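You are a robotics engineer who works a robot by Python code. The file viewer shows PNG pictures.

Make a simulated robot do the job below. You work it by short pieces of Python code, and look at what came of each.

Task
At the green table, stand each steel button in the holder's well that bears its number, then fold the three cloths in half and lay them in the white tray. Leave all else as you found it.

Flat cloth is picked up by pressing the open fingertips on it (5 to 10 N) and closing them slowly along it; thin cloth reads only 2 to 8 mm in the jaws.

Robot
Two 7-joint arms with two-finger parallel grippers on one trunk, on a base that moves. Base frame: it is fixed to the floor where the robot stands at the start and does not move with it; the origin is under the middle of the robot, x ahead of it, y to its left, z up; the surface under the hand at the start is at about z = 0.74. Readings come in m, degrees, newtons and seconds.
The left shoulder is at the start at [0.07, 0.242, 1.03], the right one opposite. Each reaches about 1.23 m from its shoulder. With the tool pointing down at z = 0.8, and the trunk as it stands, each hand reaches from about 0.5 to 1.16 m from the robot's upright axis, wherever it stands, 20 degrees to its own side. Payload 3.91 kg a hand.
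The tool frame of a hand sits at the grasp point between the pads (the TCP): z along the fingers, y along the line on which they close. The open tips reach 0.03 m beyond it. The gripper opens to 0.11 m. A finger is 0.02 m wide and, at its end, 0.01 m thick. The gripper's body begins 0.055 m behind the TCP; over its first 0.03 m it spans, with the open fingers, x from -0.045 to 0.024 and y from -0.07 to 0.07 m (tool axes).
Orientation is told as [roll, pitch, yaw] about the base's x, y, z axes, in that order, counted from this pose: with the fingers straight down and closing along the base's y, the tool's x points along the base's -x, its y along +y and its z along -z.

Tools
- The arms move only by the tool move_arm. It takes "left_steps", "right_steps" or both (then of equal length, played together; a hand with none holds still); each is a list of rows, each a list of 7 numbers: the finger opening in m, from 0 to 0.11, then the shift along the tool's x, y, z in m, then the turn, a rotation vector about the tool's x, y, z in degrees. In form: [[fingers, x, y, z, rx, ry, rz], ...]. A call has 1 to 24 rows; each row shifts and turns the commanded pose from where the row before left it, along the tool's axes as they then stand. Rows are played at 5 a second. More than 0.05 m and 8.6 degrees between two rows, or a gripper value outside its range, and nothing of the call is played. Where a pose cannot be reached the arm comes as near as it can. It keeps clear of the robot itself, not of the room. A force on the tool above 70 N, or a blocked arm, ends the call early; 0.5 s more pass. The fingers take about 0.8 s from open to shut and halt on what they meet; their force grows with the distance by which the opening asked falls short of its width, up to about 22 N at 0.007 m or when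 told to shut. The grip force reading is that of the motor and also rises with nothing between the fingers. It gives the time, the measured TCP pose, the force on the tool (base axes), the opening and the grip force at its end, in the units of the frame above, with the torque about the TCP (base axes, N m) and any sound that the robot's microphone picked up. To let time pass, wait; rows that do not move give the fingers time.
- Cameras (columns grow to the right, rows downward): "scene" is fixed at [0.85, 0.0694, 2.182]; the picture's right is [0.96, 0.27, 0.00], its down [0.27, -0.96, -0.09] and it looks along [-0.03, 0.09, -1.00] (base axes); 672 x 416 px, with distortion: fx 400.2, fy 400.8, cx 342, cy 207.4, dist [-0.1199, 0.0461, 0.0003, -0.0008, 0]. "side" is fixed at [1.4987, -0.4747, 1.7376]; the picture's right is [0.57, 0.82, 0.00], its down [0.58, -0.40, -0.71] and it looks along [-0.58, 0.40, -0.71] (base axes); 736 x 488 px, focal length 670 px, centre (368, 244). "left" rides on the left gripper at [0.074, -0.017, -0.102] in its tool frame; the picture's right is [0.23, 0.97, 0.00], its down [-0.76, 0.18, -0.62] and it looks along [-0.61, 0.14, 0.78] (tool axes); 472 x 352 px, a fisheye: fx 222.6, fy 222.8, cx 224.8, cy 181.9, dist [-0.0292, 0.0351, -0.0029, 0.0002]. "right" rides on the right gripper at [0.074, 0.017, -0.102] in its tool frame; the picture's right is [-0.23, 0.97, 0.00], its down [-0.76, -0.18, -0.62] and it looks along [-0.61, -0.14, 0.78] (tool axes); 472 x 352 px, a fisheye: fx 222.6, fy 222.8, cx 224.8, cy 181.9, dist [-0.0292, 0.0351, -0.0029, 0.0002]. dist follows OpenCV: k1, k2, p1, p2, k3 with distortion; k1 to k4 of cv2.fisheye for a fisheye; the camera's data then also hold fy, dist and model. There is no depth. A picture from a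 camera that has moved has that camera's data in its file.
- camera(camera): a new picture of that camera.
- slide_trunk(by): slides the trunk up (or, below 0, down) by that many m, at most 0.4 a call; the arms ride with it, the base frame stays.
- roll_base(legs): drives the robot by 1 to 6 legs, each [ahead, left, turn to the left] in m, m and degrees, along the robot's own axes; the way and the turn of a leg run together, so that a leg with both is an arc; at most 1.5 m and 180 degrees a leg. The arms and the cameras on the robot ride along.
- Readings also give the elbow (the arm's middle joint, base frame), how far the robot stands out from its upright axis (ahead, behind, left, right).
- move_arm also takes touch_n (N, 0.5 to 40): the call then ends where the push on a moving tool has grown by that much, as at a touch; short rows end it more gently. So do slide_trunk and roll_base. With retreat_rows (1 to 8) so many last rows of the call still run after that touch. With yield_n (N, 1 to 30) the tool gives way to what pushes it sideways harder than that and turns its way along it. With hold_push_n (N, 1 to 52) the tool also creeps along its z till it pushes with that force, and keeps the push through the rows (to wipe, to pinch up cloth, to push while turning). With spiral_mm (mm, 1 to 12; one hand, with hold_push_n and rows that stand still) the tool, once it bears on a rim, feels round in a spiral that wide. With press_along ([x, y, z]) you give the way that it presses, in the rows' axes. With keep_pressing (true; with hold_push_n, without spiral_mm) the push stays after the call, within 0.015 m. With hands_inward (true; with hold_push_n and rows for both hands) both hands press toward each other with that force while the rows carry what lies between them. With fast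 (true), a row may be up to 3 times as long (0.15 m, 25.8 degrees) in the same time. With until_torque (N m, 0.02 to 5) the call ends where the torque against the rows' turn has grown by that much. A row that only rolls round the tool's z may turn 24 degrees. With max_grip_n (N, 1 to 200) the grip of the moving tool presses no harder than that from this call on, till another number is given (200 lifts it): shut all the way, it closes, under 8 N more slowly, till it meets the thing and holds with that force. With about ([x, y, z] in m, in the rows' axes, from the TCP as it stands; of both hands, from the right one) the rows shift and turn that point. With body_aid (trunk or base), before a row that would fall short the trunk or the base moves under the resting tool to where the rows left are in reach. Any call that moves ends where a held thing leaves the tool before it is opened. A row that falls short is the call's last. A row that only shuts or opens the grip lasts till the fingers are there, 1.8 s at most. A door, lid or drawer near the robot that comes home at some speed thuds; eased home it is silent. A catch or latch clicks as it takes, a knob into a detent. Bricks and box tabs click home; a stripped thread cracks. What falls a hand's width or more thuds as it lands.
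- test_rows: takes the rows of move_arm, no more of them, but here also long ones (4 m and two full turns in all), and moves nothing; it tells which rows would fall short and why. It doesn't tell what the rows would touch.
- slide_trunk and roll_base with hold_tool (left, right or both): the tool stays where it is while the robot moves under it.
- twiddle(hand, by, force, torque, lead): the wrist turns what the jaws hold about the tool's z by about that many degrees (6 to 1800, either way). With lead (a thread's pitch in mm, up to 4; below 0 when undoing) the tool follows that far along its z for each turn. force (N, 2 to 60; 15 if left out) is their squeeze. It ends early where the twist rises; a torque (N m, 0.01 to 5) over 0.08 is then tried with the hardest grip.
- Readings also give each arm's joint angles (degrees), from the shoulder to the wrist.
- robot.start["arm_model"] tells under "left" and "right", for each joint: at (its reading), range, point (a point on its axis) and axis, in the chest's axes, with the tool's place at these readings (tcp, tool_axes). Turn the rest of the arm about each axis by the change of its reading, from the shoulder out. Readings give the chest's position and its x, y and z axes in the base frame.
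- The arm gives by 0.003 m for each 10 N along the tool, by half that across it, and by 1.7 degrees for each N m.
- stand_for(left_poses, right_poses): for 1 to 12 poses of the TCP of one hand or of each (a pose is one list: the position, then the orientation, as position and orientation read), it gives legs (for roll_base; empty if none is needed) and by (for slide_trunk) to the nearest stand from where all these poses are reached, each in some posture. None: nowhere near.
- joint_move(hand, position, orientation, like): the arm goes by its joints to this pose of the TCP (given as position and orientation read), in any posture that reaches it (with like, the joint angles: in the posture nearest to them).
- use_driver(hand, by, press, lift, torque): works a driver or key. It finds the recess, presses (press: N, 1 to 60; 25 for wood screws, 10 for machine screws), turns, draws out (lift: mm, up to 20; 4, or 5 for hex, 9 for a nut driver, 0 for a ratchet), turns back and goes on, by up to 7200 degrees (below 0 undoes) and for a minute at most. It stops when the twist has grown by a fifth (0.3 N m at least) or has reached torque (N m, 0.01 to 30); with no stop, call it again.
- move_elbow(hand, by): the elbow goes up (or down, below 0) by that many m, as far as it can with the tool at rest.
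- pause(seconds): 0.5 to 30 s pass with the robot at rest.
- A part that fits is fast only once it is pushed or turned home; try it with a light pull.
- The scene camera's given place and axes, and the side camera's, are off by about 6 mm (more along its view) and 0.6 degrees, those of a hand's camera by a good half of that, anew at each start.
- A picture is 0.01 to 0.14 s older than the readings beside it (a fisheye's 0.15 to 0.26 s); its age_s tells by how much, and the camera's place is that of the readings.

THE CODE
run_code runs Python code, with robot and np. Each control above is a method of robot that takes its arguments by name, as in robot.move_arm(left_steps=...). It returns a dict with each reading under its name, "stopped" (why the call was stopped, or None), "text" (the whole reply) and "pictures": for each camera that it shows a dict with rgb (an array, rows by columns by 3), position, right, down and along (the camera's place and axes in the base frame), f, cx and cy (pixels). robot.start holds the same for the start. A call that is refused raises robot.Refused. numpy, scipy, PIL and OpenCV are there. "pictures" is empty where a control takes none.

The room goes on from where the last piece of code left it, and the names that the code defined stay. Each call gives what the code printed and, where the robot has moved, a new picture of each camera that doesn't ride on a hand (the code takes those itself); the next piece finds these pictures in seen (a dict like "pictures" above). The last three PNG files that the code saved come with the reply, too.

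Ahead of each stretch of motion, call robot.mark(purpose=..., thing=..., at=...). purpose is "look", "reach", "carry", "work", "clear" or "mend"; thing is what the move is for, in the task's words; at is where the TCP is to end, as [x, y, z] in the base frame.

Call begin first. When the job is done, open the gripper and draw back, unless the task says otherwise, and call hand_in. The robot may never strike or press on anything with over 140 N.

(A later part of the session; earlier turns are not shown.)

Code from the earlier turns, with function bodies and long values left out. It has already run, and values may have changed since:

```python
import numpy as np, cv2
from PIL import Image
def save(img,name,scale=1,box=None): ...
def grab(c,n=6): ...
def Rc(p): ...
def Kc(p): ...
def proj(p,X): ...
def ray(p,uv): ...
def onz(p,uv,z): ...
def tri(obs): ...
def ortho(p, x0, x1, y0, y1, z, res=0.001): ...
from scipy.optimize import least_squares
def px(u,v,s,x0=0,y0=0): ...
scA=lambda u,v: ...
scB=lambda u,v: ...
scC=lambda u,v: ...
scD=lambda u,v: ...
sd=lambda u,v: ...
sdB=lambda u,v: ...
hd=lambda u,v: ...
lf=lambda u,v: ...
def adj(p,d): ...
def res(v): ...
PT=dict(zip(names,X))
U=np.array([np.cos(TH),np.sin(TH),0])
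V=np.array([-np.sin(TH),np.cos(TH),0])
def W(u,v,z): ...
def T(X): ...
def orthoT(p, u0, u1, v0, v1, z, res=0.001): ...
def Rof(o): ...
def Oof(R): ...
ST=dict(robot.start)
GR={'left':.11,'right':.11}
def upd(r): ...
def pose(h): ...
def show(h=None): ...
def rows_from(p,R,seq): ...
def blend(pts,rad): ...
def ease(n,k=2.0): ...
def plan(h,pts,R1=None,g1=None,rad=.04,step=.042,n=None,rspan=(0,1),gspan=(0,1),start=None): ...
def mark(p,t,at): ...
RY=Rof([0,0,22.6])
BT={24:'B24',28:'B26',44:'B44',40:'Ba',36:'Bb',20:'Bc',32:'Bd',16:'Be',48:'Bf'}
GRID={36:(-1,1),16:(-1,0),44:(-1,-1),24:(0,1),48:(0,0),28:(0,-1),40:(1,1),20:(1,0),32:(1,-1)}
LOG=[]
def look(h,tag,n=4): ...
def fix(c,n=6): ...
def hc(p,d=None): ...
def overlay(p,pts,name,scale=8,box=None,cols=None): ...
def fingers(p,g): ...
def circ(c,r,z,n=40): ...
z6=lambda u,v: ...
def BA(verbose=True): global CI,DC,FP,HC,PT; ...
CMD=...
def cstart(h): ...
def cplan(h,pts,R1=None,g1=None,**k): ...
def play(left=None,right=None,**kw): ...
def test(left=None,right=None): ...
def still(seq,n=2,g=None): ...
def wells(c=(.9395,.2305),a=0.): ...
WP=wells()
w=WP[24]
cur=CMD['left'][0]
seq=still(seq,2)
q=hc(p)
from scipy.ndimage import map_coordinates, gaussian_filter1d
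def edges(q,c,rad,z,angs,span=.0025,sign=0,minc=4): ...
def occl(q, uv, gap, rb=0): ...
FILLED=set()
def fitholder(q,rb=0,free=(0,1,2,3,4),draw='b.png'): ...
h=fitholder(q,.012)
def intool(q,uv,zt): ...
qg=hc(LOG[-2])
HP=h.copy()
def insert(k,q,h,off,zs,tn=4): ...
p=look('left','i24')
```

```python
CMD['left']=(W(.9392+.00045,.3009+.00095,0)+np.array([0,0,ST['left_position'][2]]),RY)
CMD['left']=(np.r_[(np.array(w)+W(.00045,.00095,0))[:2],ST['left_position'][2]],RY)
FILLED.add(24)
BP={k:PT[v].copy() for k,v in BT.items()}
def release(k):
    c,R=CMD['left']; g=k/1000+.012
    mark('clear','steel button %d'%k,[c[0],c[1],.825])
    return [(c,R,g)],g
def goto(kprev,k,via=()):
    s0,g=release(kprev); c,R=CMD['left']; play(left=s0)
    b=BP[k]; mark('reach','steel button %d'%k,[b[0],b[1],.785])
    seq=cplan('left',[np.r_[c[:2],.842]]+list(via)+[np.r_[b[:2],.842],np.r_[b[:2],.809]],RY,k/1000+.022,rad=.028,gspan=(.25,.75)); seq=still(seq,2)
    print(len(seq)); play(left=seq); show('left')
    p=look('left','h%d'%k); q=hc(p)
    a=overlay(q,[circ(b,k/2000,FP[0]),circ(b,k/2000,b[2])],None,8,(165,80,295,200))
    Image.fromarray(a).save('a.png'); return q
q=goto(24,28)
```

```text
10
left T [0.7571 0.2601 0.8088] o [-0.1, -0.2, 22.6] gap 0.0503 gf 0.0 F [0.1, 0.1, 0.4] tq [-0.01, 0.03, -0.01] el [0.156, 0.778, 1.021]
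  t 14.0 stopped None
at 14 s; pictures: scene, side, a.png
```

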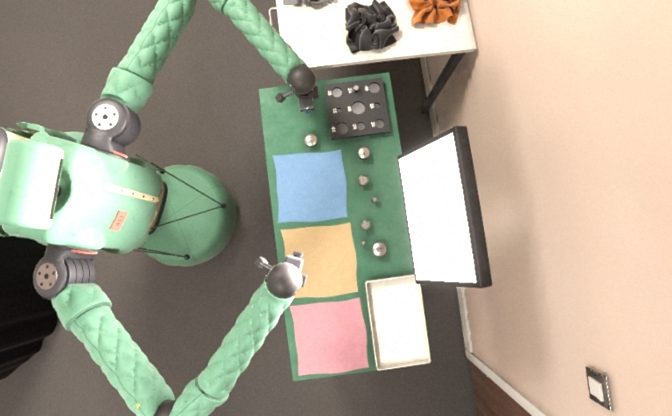

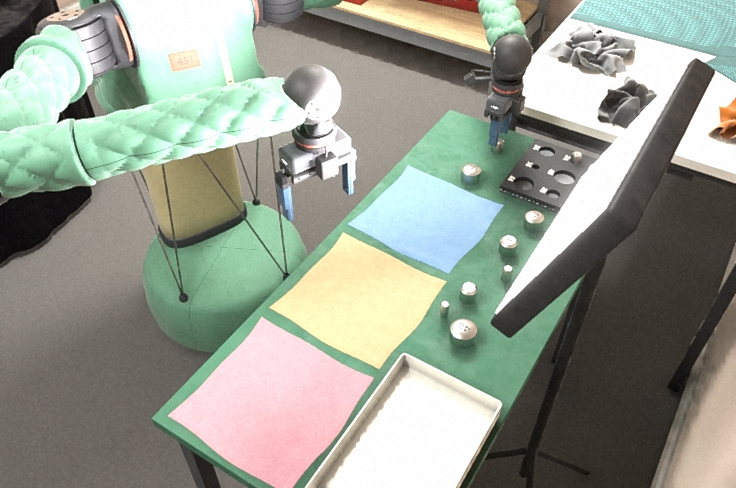

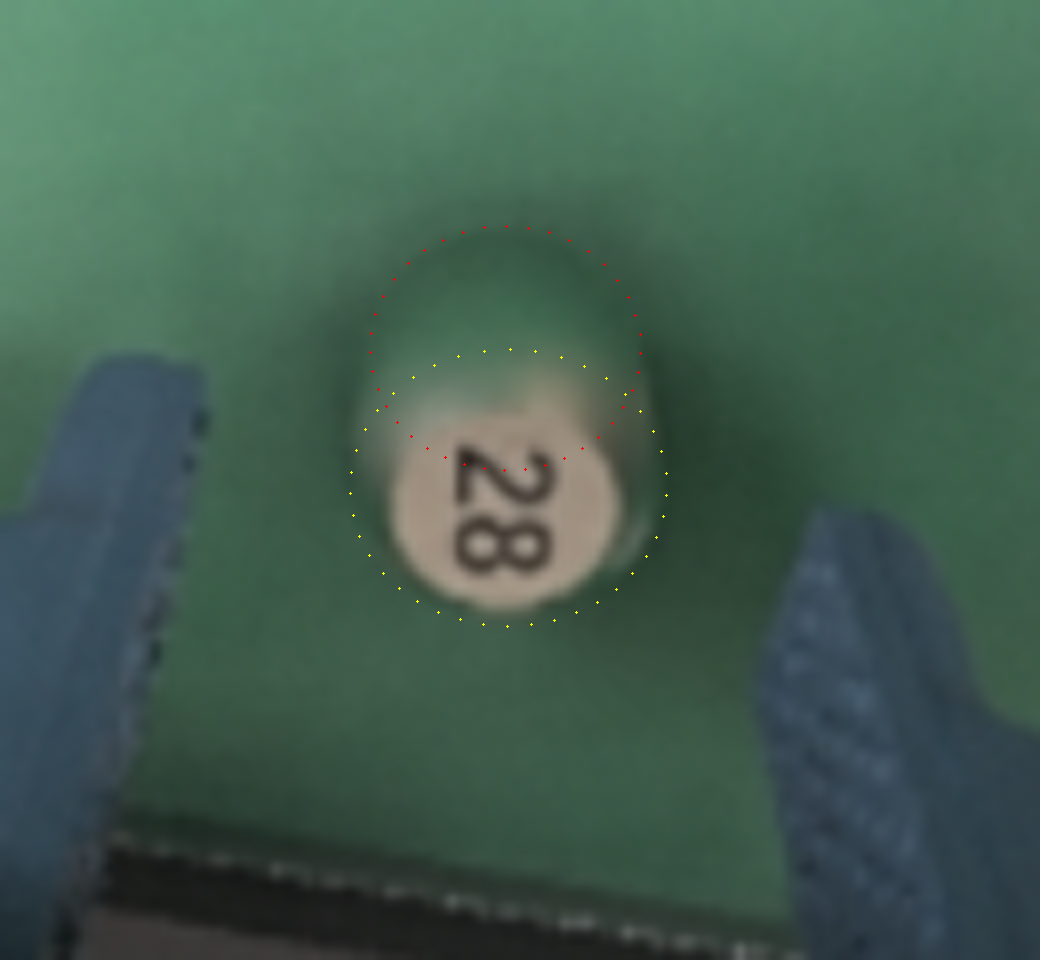

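```python
z8=lambda u,v:px(u,v,8,165,80)
def pick_carry(k,b,via=(),zg=.7835):
    c,R=CMD['left']; m=pose('left')[0]; e=c-m; e[2]=0
    mark('reach','steel button %d'%k,[b[0],b[1],zg])
    seq=cplan('left',[np.r_[(b+e*.5)[:2],zg]],RY,k/1000+.014,step=.012); seq=still(seq,1); seq=still(seq,1,0.)
    play(left=seq); show('left'); global ZG,QG
    ZG=ST['left_position'][2]
    if abs(ST['left_finger_gap']-(k/1000-.001))>.002: print('unexpected gap'); return None
    print('expected in-hand',np.round(pose('left')[1].T@(np.r_[b[:2],.74]-pose('left')[0]),4))
    w=wells(HP[:2],HP[2])[k]; cur=CMD['left'][0]; mark('carry','steel button %d'%k,[w[0],w[1],.793])
    seq=cplan('left',[np.r_[cur[:2],.852]]+list(via)+[np.r_[w[:2],.852],np.r_[w[:2],.811]],RY,rad=.035); seq=still(seq,2)
    print(len(seq)); play(left=seq); show('left')
    p=look('left','p%d'%k); q=hc(p)
    global h
    h=fitholder(q,k/2000,(0,1,3))
    ctr=q['tcp']+q['R']@np.array([0,0,.0]); zb=q['tcp'][2]-(ZG-FP[0])
    a=overlay(q,[circ(wells(h[:2],h[2])[k],k/2000+.001,h[3]),circ(ctr,k/2000,zb)],None,8,(165,80,295,200))
    Image.fromarray(a).save('a.png'); return q
b=onz(q,z8(506,507),.7728)[0]; print(T(b),T(BP[28]))
q=pick_carry(28,b)
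```

```text
[0.75821261 0.26106455 0.7728    ] [0.7577256  0.26115997 0.77107053]
left T [0.758  0.2608 0.7834] o [-0.3, 0.0, 22.6] gap 0.0272 gf 21.8 F [1.1, 0.3, 0.2] tq [-0.06, 0.01, -0.01] el [0.157, 0.7769, 1.018]
  t 15.9 stopped None
expected in-hand [-0.0002  0.0005  0.0434]
11
left T [0.9391 0.1602 0.8108] o [-0.2, 0.1, 22.6] gap 0.0272 gf 22.1 F [-0.1, 0.3, -1.5] tq [-0.05, -0.01, -0.01] el [0.339, 0.713, 1.012]
  t 18.8 stopped None
holder [0.93919 0.23145 0.0018  0.75969 0.00105] n 137 rms mm 0.33 {36: 30, 16: 29, 44: 38, 48: 25, 40: 10, 32: 5}
at 19 s; pictures: scene, side, b.png, a.png
```

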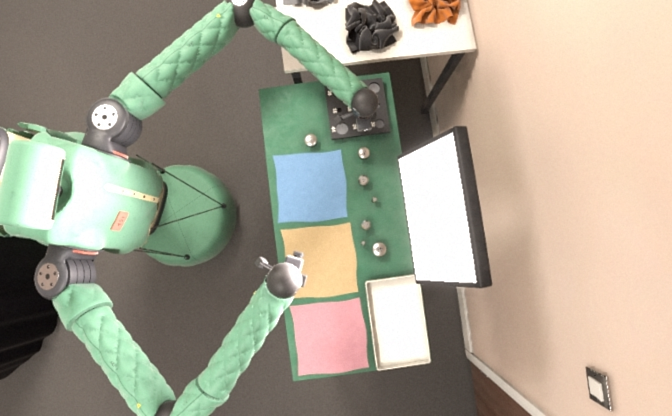

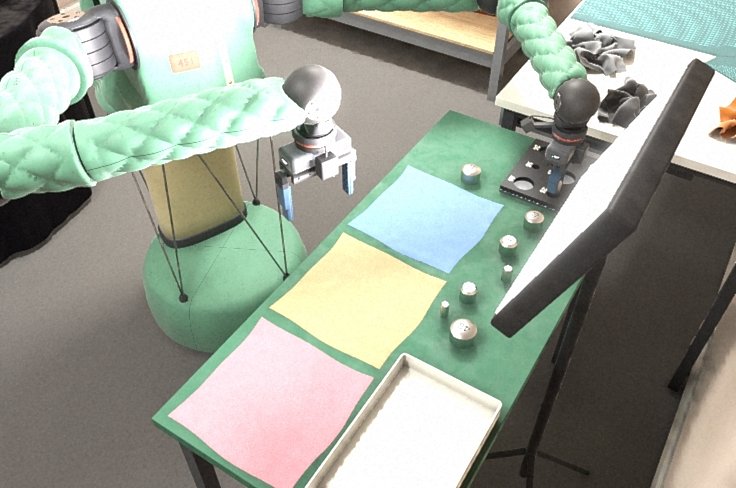

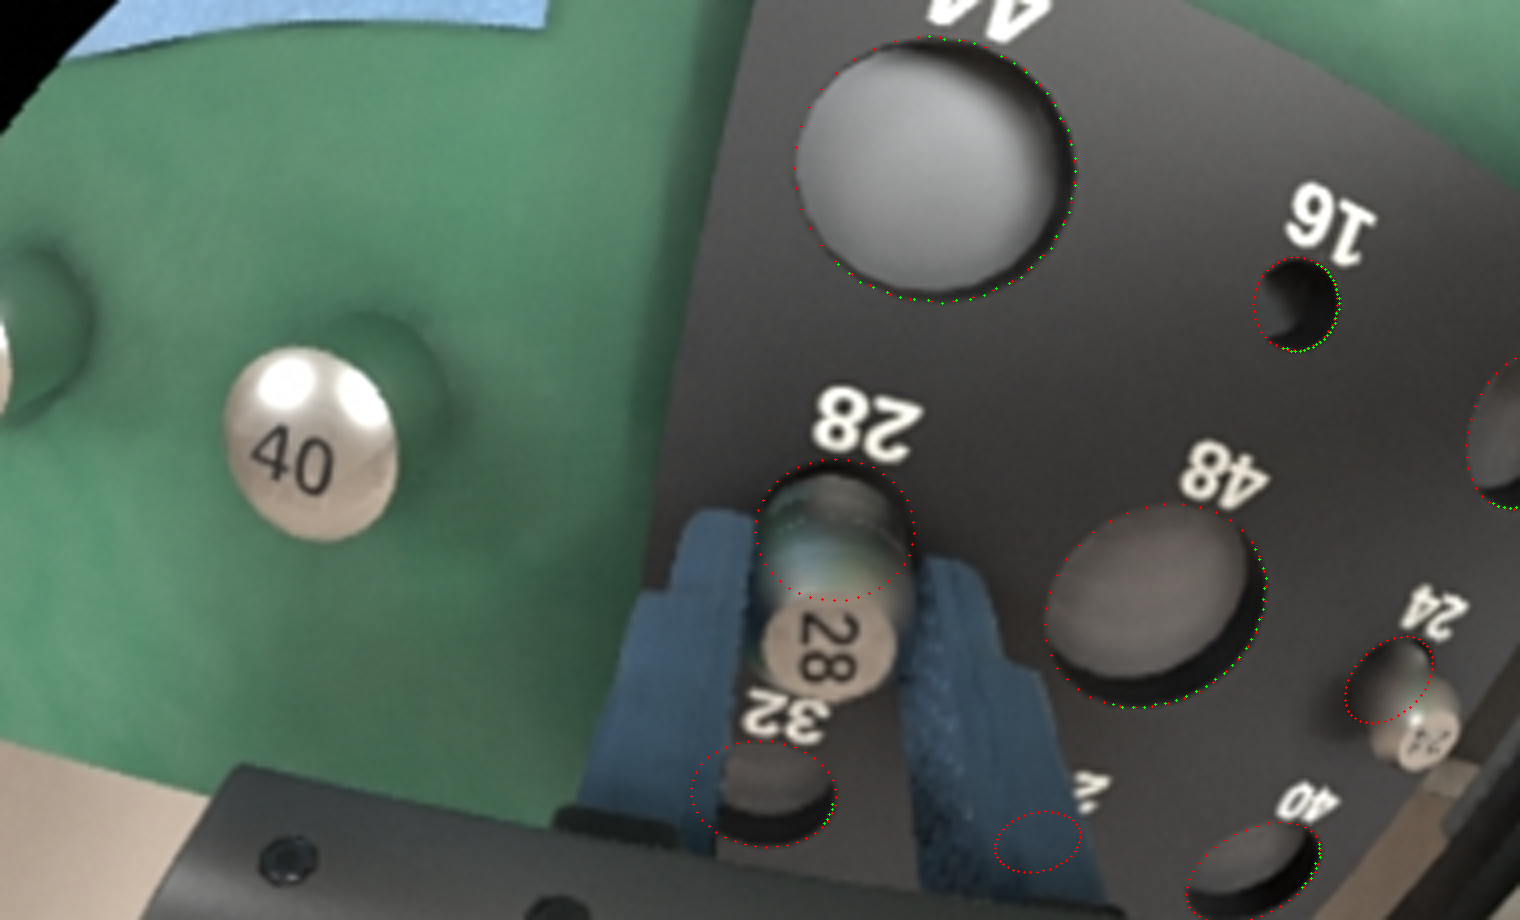

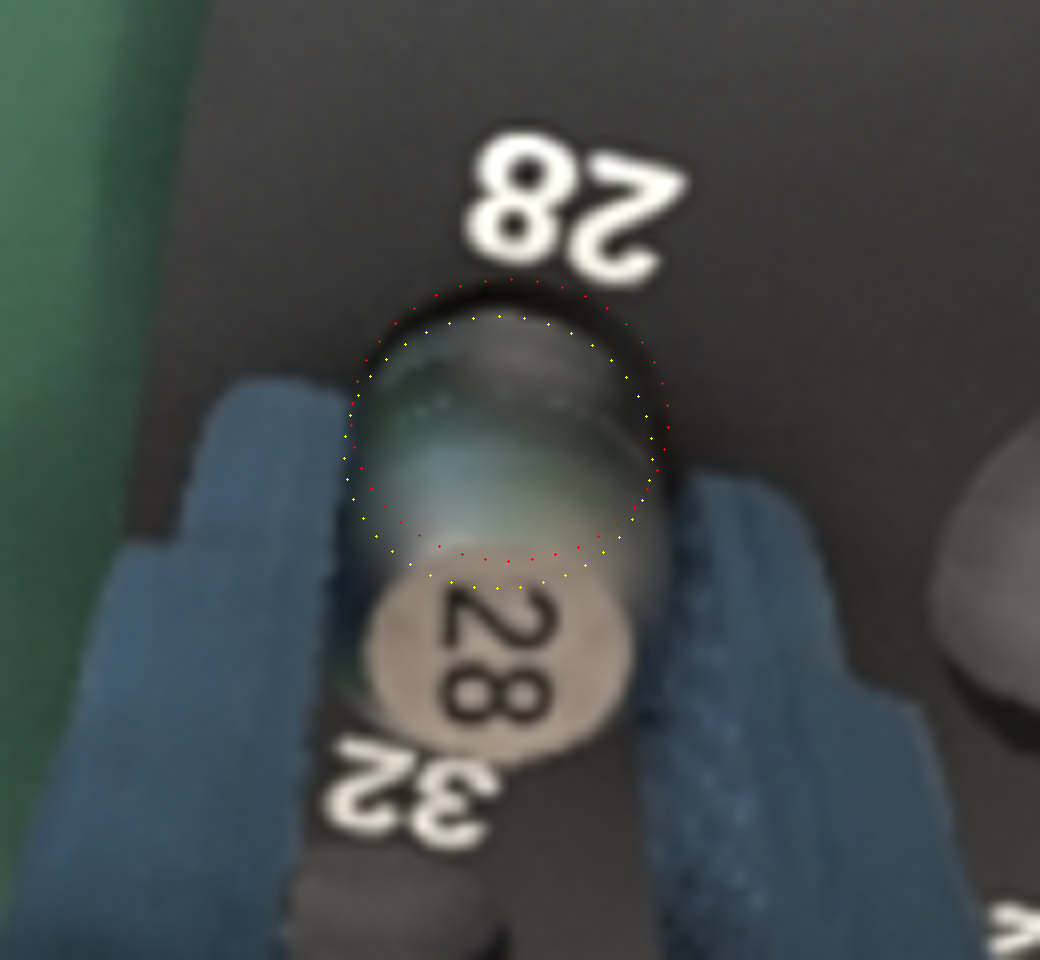

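```python
def insert(k,q,h,off,tn=4,ke=.75,bias=(0,0)):
    w=wells(h[:2],h[2])[k]+W(bias[0],bias[1],0); tgt=w-q['R']@np.array([off[0],off[1],.044]); c,R=CMD['left']; e=c-q['tcp']
    xy=(tgt+ke*e)[:2]; z0=q['tcp'][2]; zf=ZG+.008
    print('corr mm',np.round(T(tgt-q['tcp'])[:2]*1000,2),'cmd-meas',np.round(T(e)*1000,2))
    zs=[z0-.002,zf+.0135,zf+.0095,zf+.0055,zf+.0025,zf,zf-.002,zf-.0035]
    seq=[(np.r_[xy,z+e[2]*.75],R,GR['left']) for z in zs]
    r=play(left=seq,touch_n=tn); show('left'); CMD['left']=(np.r_[xy,ST['left_position'][2] if r['stopped'] else seq[-1][0][2]],R)
    print('target T',np.round(T(tgt)[:2],4),'above expected floor mm',round((ST['left_position'][2]-zf)*1000,1))
    p=look('left','i%d'%k); save(p['rgb'],'a.png',6,(150,70,310,210))
    return abs(ST['left_position'][2]-zf)<.002
off=intool(q,z8(499,651),ZG-.7728)[0]; print(off)
ok=insert(28,q,h,(off[0],0.0001),bias=(0,-.0002)); print(ok)
```

```text
[ 3.76619341e-04 -9.34257925e-05  1.06000000e-02]
corr mm [0.68 1.09] cmd-meas [0.74 0.09 0.2 ]
  > stopped in row 8 (left hand): the force on the tool changed by as much as was asked; the commanded pose now lies on the row's line, as far along as the tool got
left T [0.9399 0.1616 0.7914] o [-0.3, 0.1, 22.6] gap 0.0272 gf 21.9 F [0.2, -0.2, 0.0] tq [-0.05, -0.04, 0.0] el [0.339, 0.713, 1.004]
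  t 21.1 stopped stopped in row 8 (left hand): the force on the tool changed by as much as was asked; the commanded pose now lies on the row's line, as far along as the tool got
target T [0.9398 0.1613] above expected floor mm 0.0
True
at 21 s; pictures: scene, side, a.png
```

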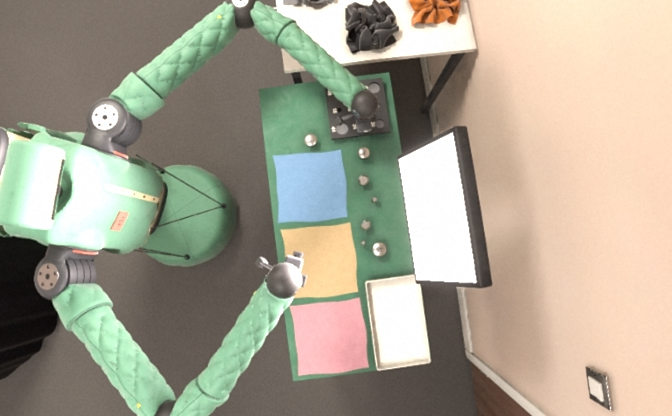

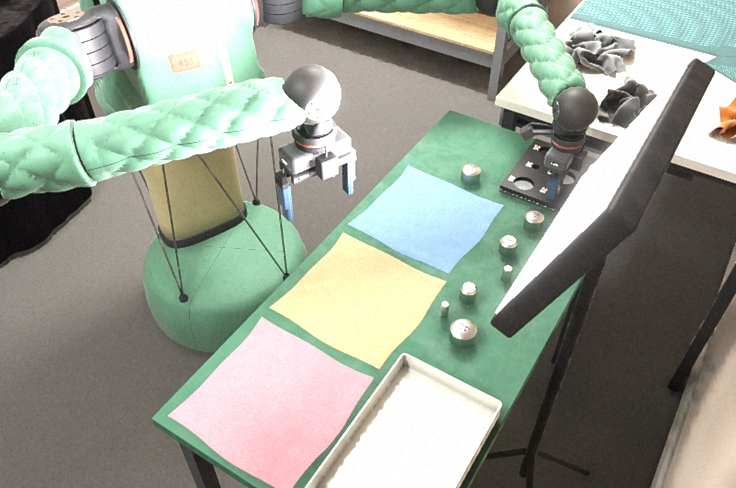

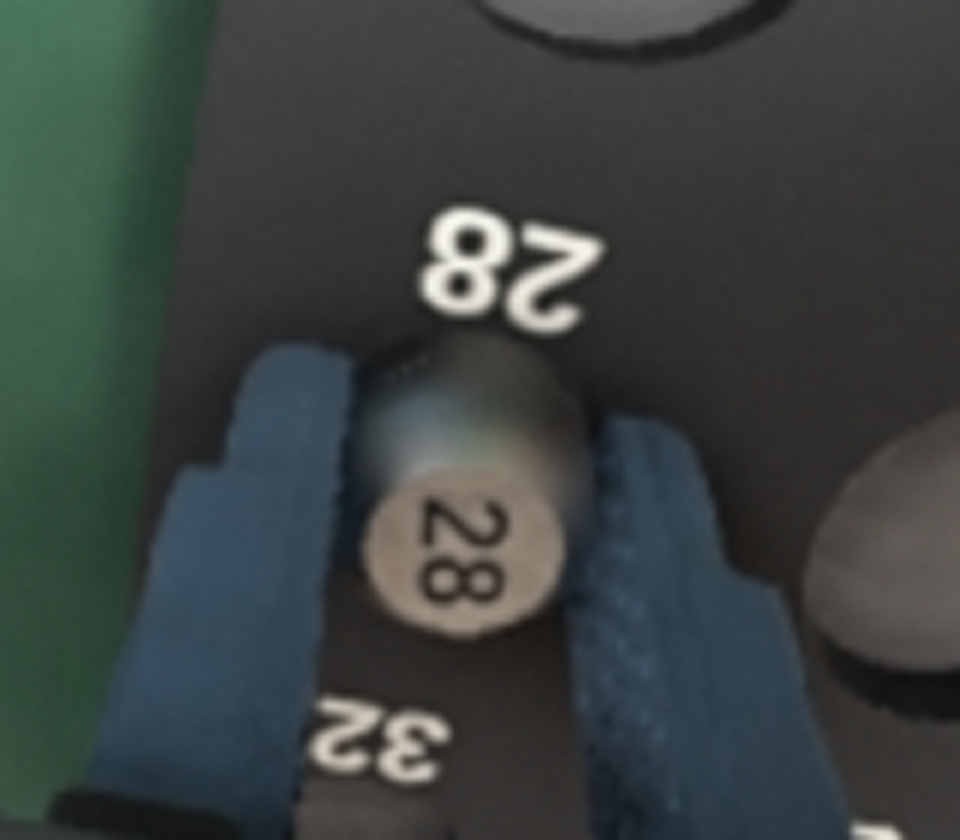

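```python
FILLED.add(28); q=goto(28,40)
```

```text
8
left T [0.9349 0.0573 0.8085] o [0.1, 0.1, 22.6] gap 0.0612 gf 0.1 F [0.0, 0.3, 0.0] tq [-0.05, 0.01, 0.0] el [0.403, 0.67, 1.005]
  t 23.4 stopped None
at 23 s; pictures: scene, side, a.png
```

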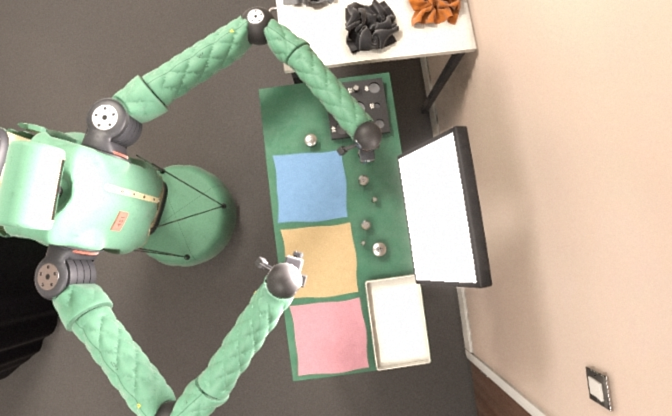

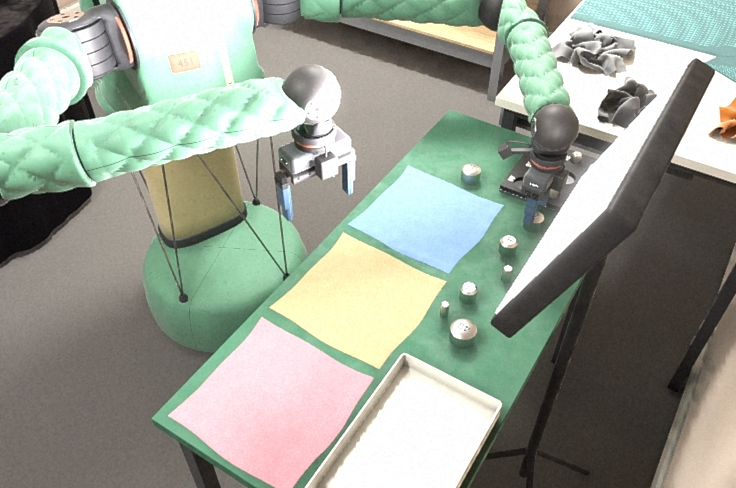

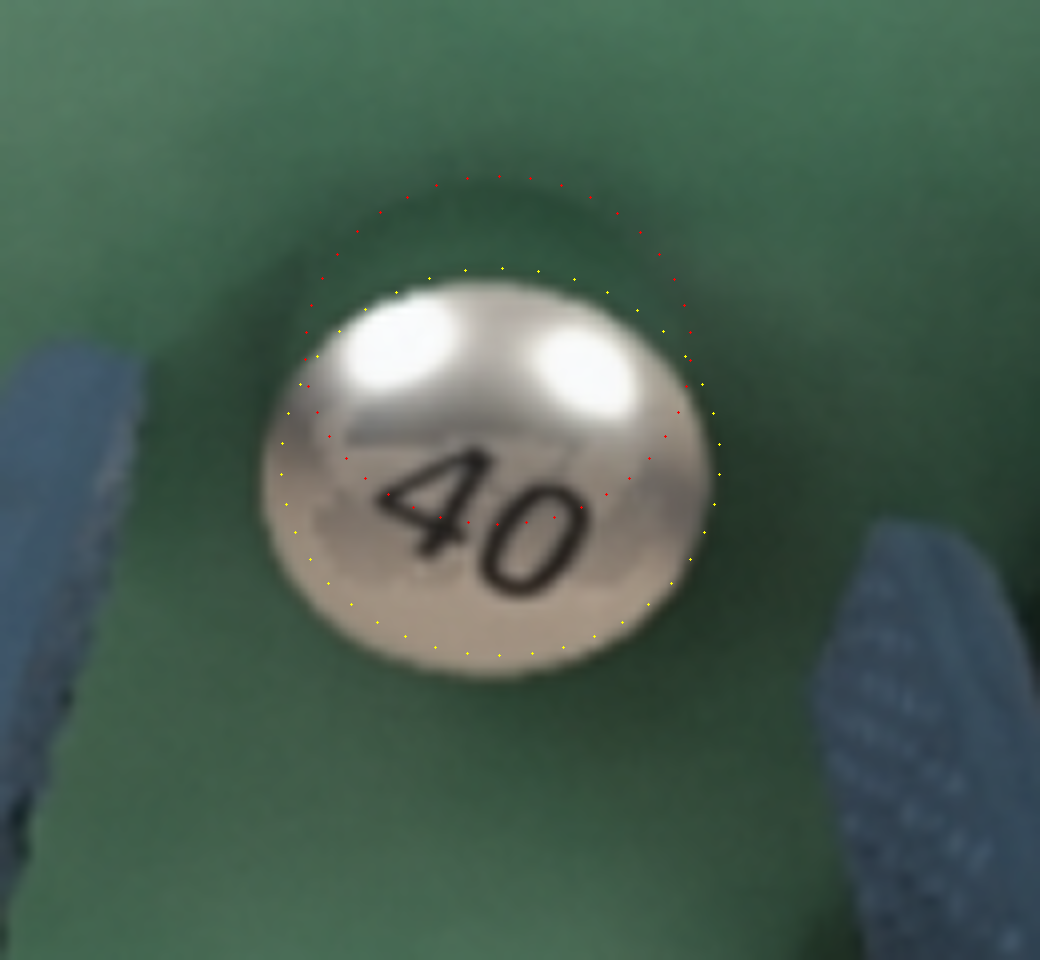

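```python
def fitrim(qs,c,k,z,freez=False,freer=False,draw='a.png',box=(165,80,295,200),held=False):
    v=np.r_[c[:2],z,k/2000]
    for it in range(4):
        E=[]
        for q_ in qs:
            e=edges(q_,v,v[3],v[2],np.radians(np.arange(0,360,5)),span=.004 if it==0 else .002,sign=-1,minc=8)
            if held:
                X=intool(q_,e,(q_['tcp'][2]-v[2])); e=e[np.abs(X[:,1])<v[3]*.85]
            E.append(e)
        fr=[0,1]+([2] if freez else [])+([3] if freer else [])
        def res(x):
            g=v.copy(); g[fr]=x
            return np.concatenate([(np.linalg.norm(onz(q_,e,g[2])[:,:2]-g[:2],axis=1)-g[3])*1000 for q_,e in zip(qs,E)])
        s=least_squares(res,v[fr],loss='soft_l1',f_scale=.15,x_scale=.001); v[fr]=s.x
    print('rim T',np.round(T(v[:3]),4),'r',round(v[3],5),'n',len(s.fun),'rms',round(np.sqrt(np.mean(s.fun**2)),2))
    if draw: overlay(qs[0],[circ(v,v[3],v[2]),onz(qs[0],E[0],v[2]),circ(v,k/2000,FP[0])],draw,8,box)
    return v
qp=hc([l for l in LOG if l['tag']=='p28'][-1])
c=onz(q,z8(488,480),.767)[0]
v=fitrim([q],c,40,.767,True); v=fitrim([q],c,40,.767,False,True);  v=fitrim([q,qp],c,40,.767,True,True)
```

```text
rim T [0.9366 0.0568 0.7689] r 0.02 n 72 rms 0.16
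rim T [0.9376 0.057  0.767 ] r 0.02027 n 72 rms 0.16
rim T [0.9372 0.0571 0.7669] r 0.02025 n 144 rms 0.38
at 23 s; pictures: a.png
```

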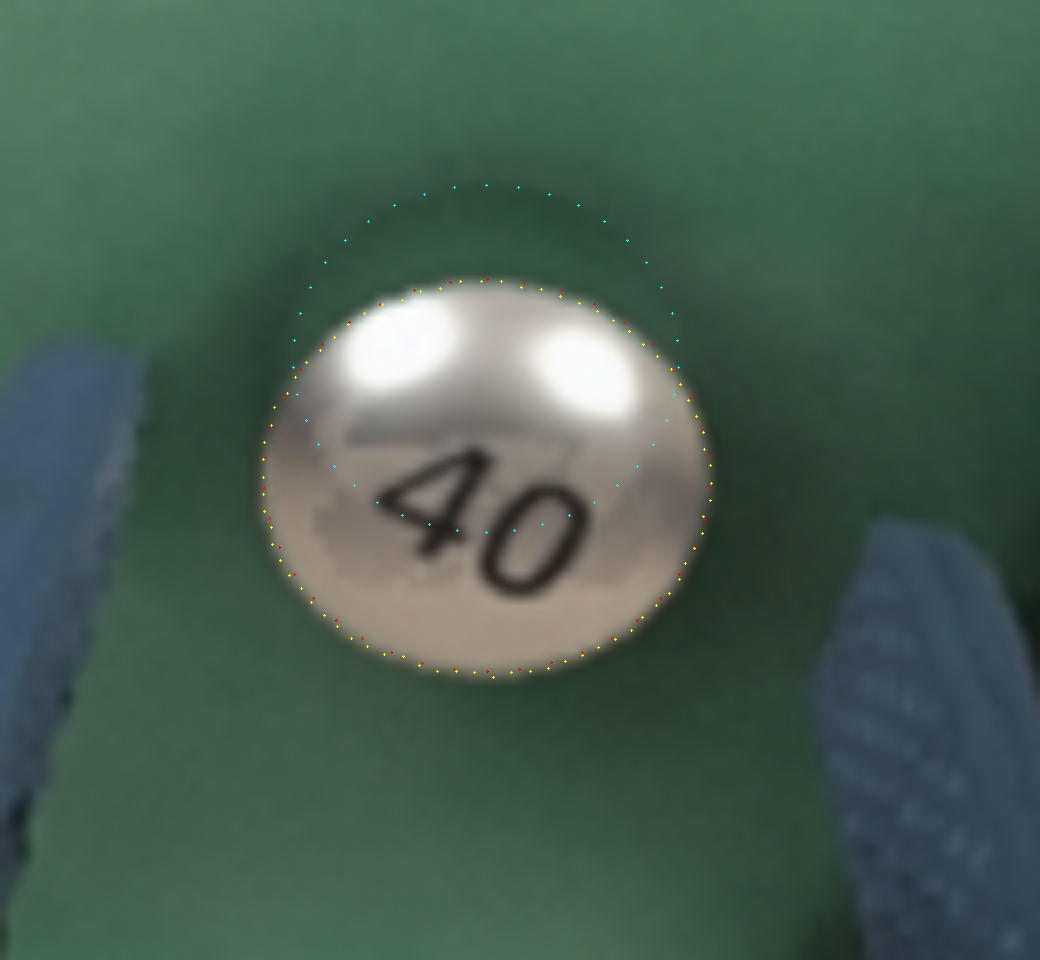

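```python
HP=np.array([.9395,.2309,.0018,.7595,.00105])
b=W(.9371,.057,.767); q=pick_carry(40,b)
zr=q['tcp'][2]-(ZG-.7675); v=fitrim([q],q['tcp'],40,zr,False,True,'c.png',held=True); print(q['R'].T@(v[:3]-q['tcp']))
```

```text
left T [0.9364 0.0573 0.7831] o [-0.1, 0.1, 22.5] gap 0.0394 gf 21.8 F [-0.3, -1.0, 0.3] tq [-0.06, -0.05, -0.03] el [0.403, 0.669, 0.995]
  t 24.9 stopped None
expected in-hand [-0.0007 -0.0003  0.0431]
12
left T [1.008  0.3014 0.8105] o [-0.1, 0.2, 22.6] gap 0.0394 gf 22.0 F [0.2, 0.3, -3.0] tq [-0.05, 0.03, -0.02] el [0.309, 0.729, 1.012]
  t 27.5 stopped None
holder [0.94019 0.2302  0.0018  0.75899 0.00105] n 83 rms mm 0.18 {48: 24, 20: 29, 32: 30}
rim T [1.0089 0.3014 0.7949] r 0.02014 n 46 rms 0.26
[-9.19775551e-04  3.22513066e-05  1.55968519e-02]
at 28 s; pictures: scene, side, b.png, a.png, c.png
```

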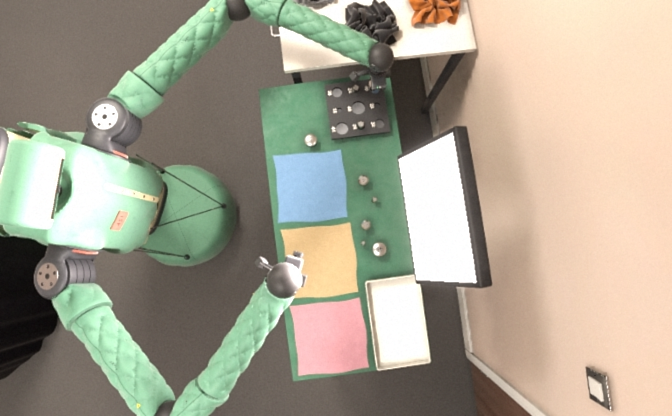

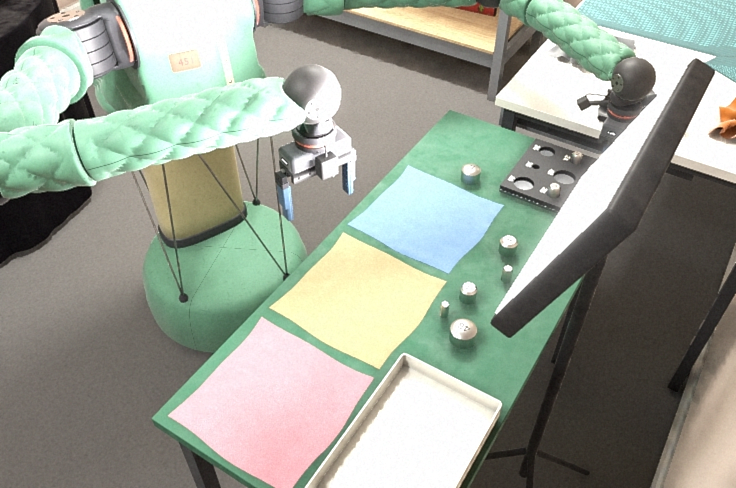

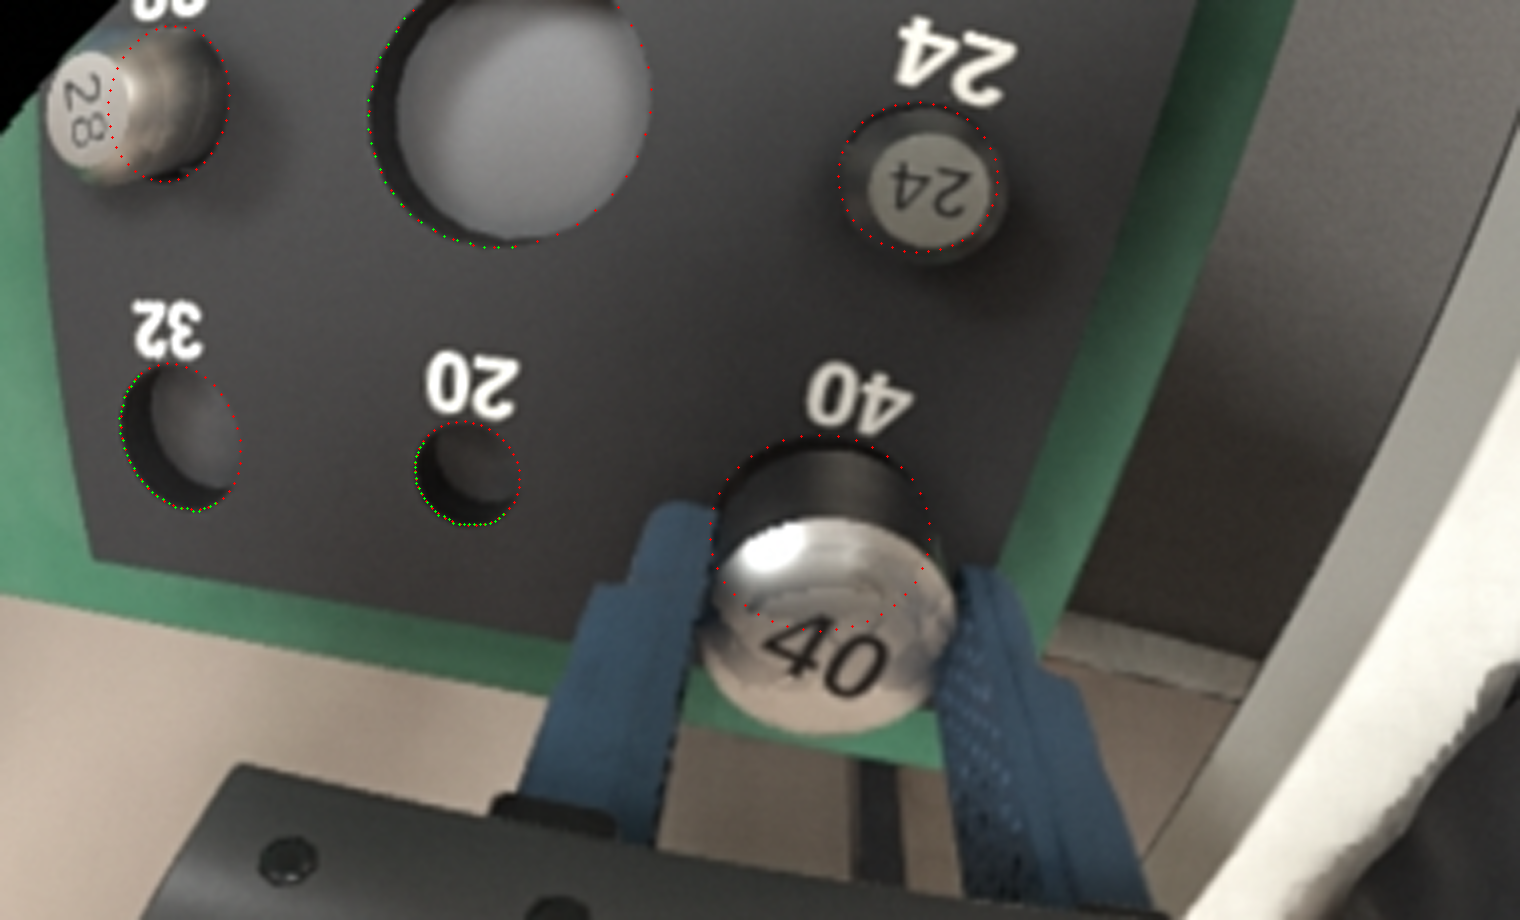

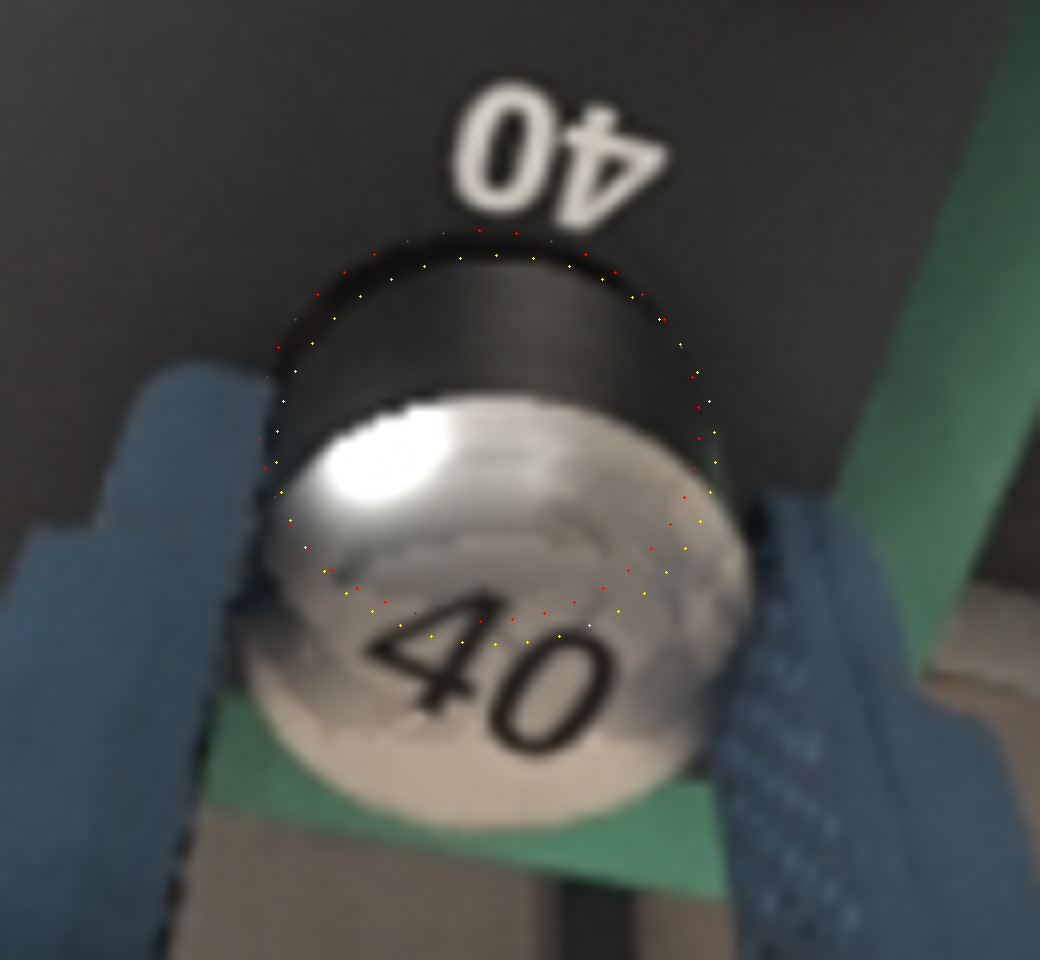

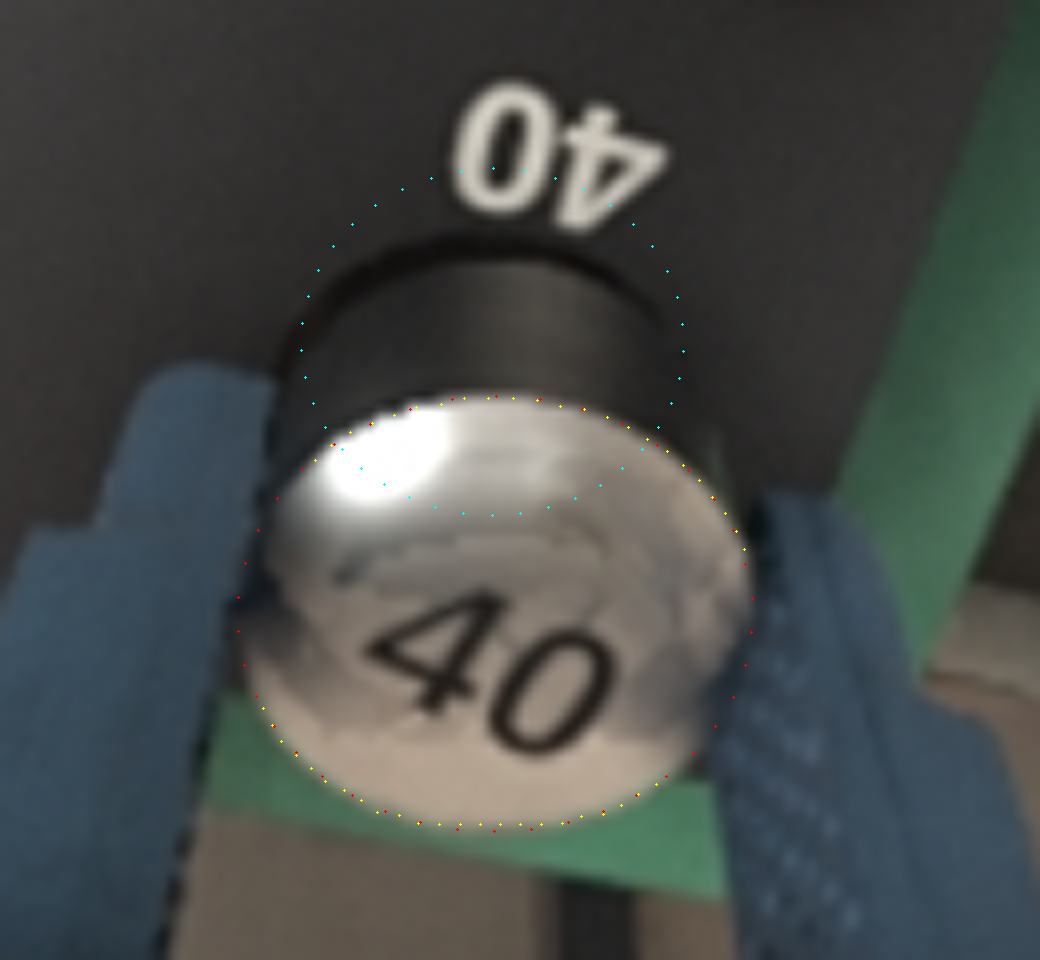

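```python
ok=insert(40,q,h,(-.0006,0.0001),bias=(-.0002,.0001)); print(ok)
if ok:
    save(LOG[-1]['rgb'],'b.png',6,(150,70,310,210))
    FILLED.add(40); q=goto(40,44)
    v=fitrim([q],BP[44],44,.7675,False,True,'a.png')
```

```text
corr mm [ 1.4  -0.96] cmd-meas [ 1.36 -0.34  0.5 ]
  > stopped in row 8 (left hand): the force on the tool changed by as much as was asked; the commanded pose now lies on the row's line, as far along as the tool got
left T [1.0097 0.3005 0.7911] o [-0.1, 0.2, 22.5] gap 0.0394 gf 22.0 F [0.3, 0.2, -2.1] tq [-0.05, 0.06, -0.01] el [0.311, 0.727, 1.005]
  t 29.6 stopped stopped in row 8 (left hand): the force on the tool changed by as much as was asked; the commanded pose now lies on the row's line, as far along as the tool got
target T [1.0094 0.3004] above expected floor mm 0.0
True
13
left T [0.7506 0.1292 0.8083] o [-0.2, -0.1, 22.7] gap 0.0664 gf 0.0 F [0.3, 0.4, 0.1] tq [-0.05, 0.03, 0.0] el [0.267, 0.747, 1.007]
  t 33.7 stopped None
rim T [0.7532 0.1292 0.7675] r 0.02202 n 72 rms 0.18
at 34 s; pictures: scene, side, b.png, a.png
```

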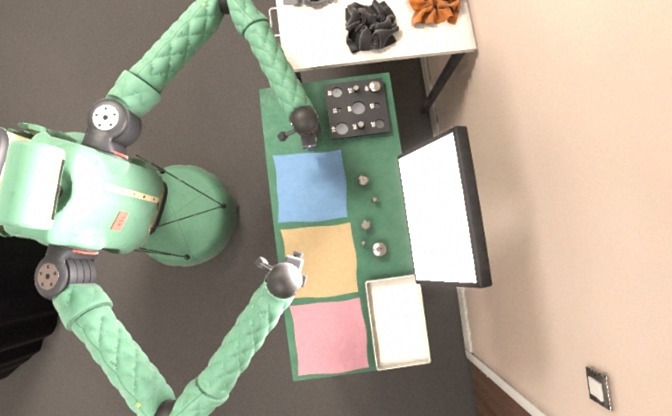

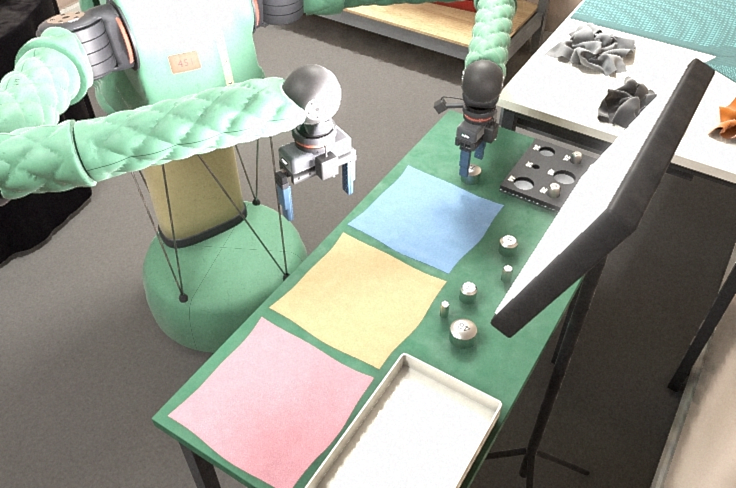

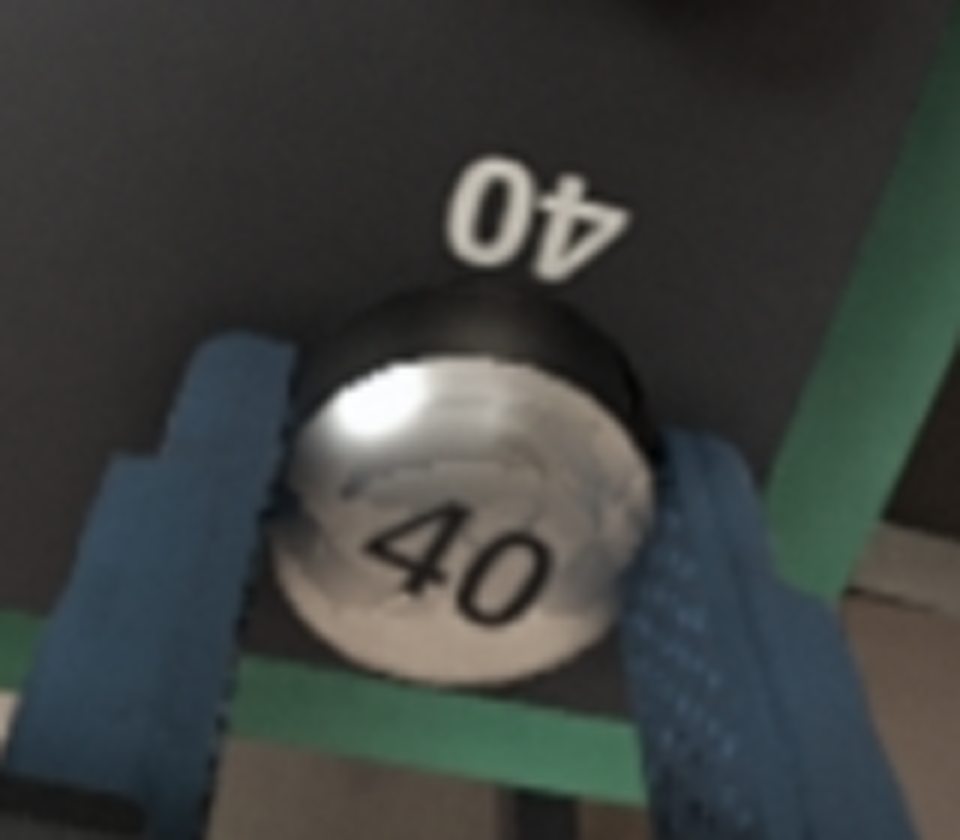

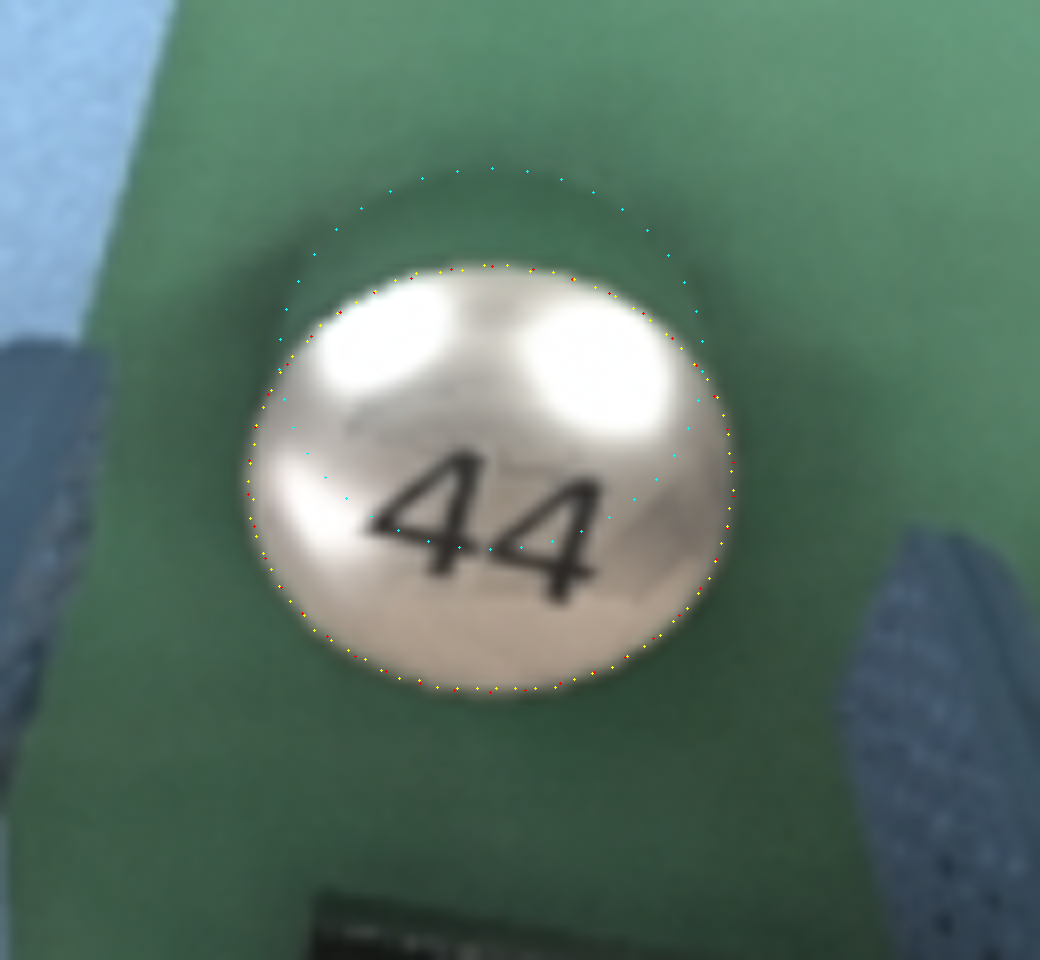

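```python
b=v[:3]-.0003*U; q=pick_carry(44,b)
zr=q['tcp'][2]-(ZG-.7675); v=fitrim([q],q['tcp'],44,zr,False,True,None,held=True); print(q['R'].T@(v[:3]-q['tcp']))
```

```text
left T [0.7524 0.1293 0.7831] o [0.3, 0.1, 22.7] gap 0.0436 gf 21.8 F [-0.8, 1.9, 0.3] tq [0.01, 0.01, 0.01] el [0.27, 0.746, 1.003]
  t 35.8 stopped None
expected in-hand [-0.0006 -0.0004  0.0431]
9
left T [0.869  0.1596 0.8107] o [0.1, -0.2, 22.6] gap 0.0435 gf 22.1 F [0.0, 0.9, -3.9] tq [-0.12, -0.01, 0.01] el [0.3, 0.733, 1.008]
  t 37.7 stopped None
holder [0.93969 0.23054 0.0018  0.75902 0.00105] n 57 rms mm 0.35 {36: 31, 16: 26}
rim T [0.8693 0.1598 0.7951] r 0.02231 n 43 rms 0.36
[-0.00026575  0.00016109  0.01560133]
at 38 s; pictures: scene, side, b.png, a.png
```

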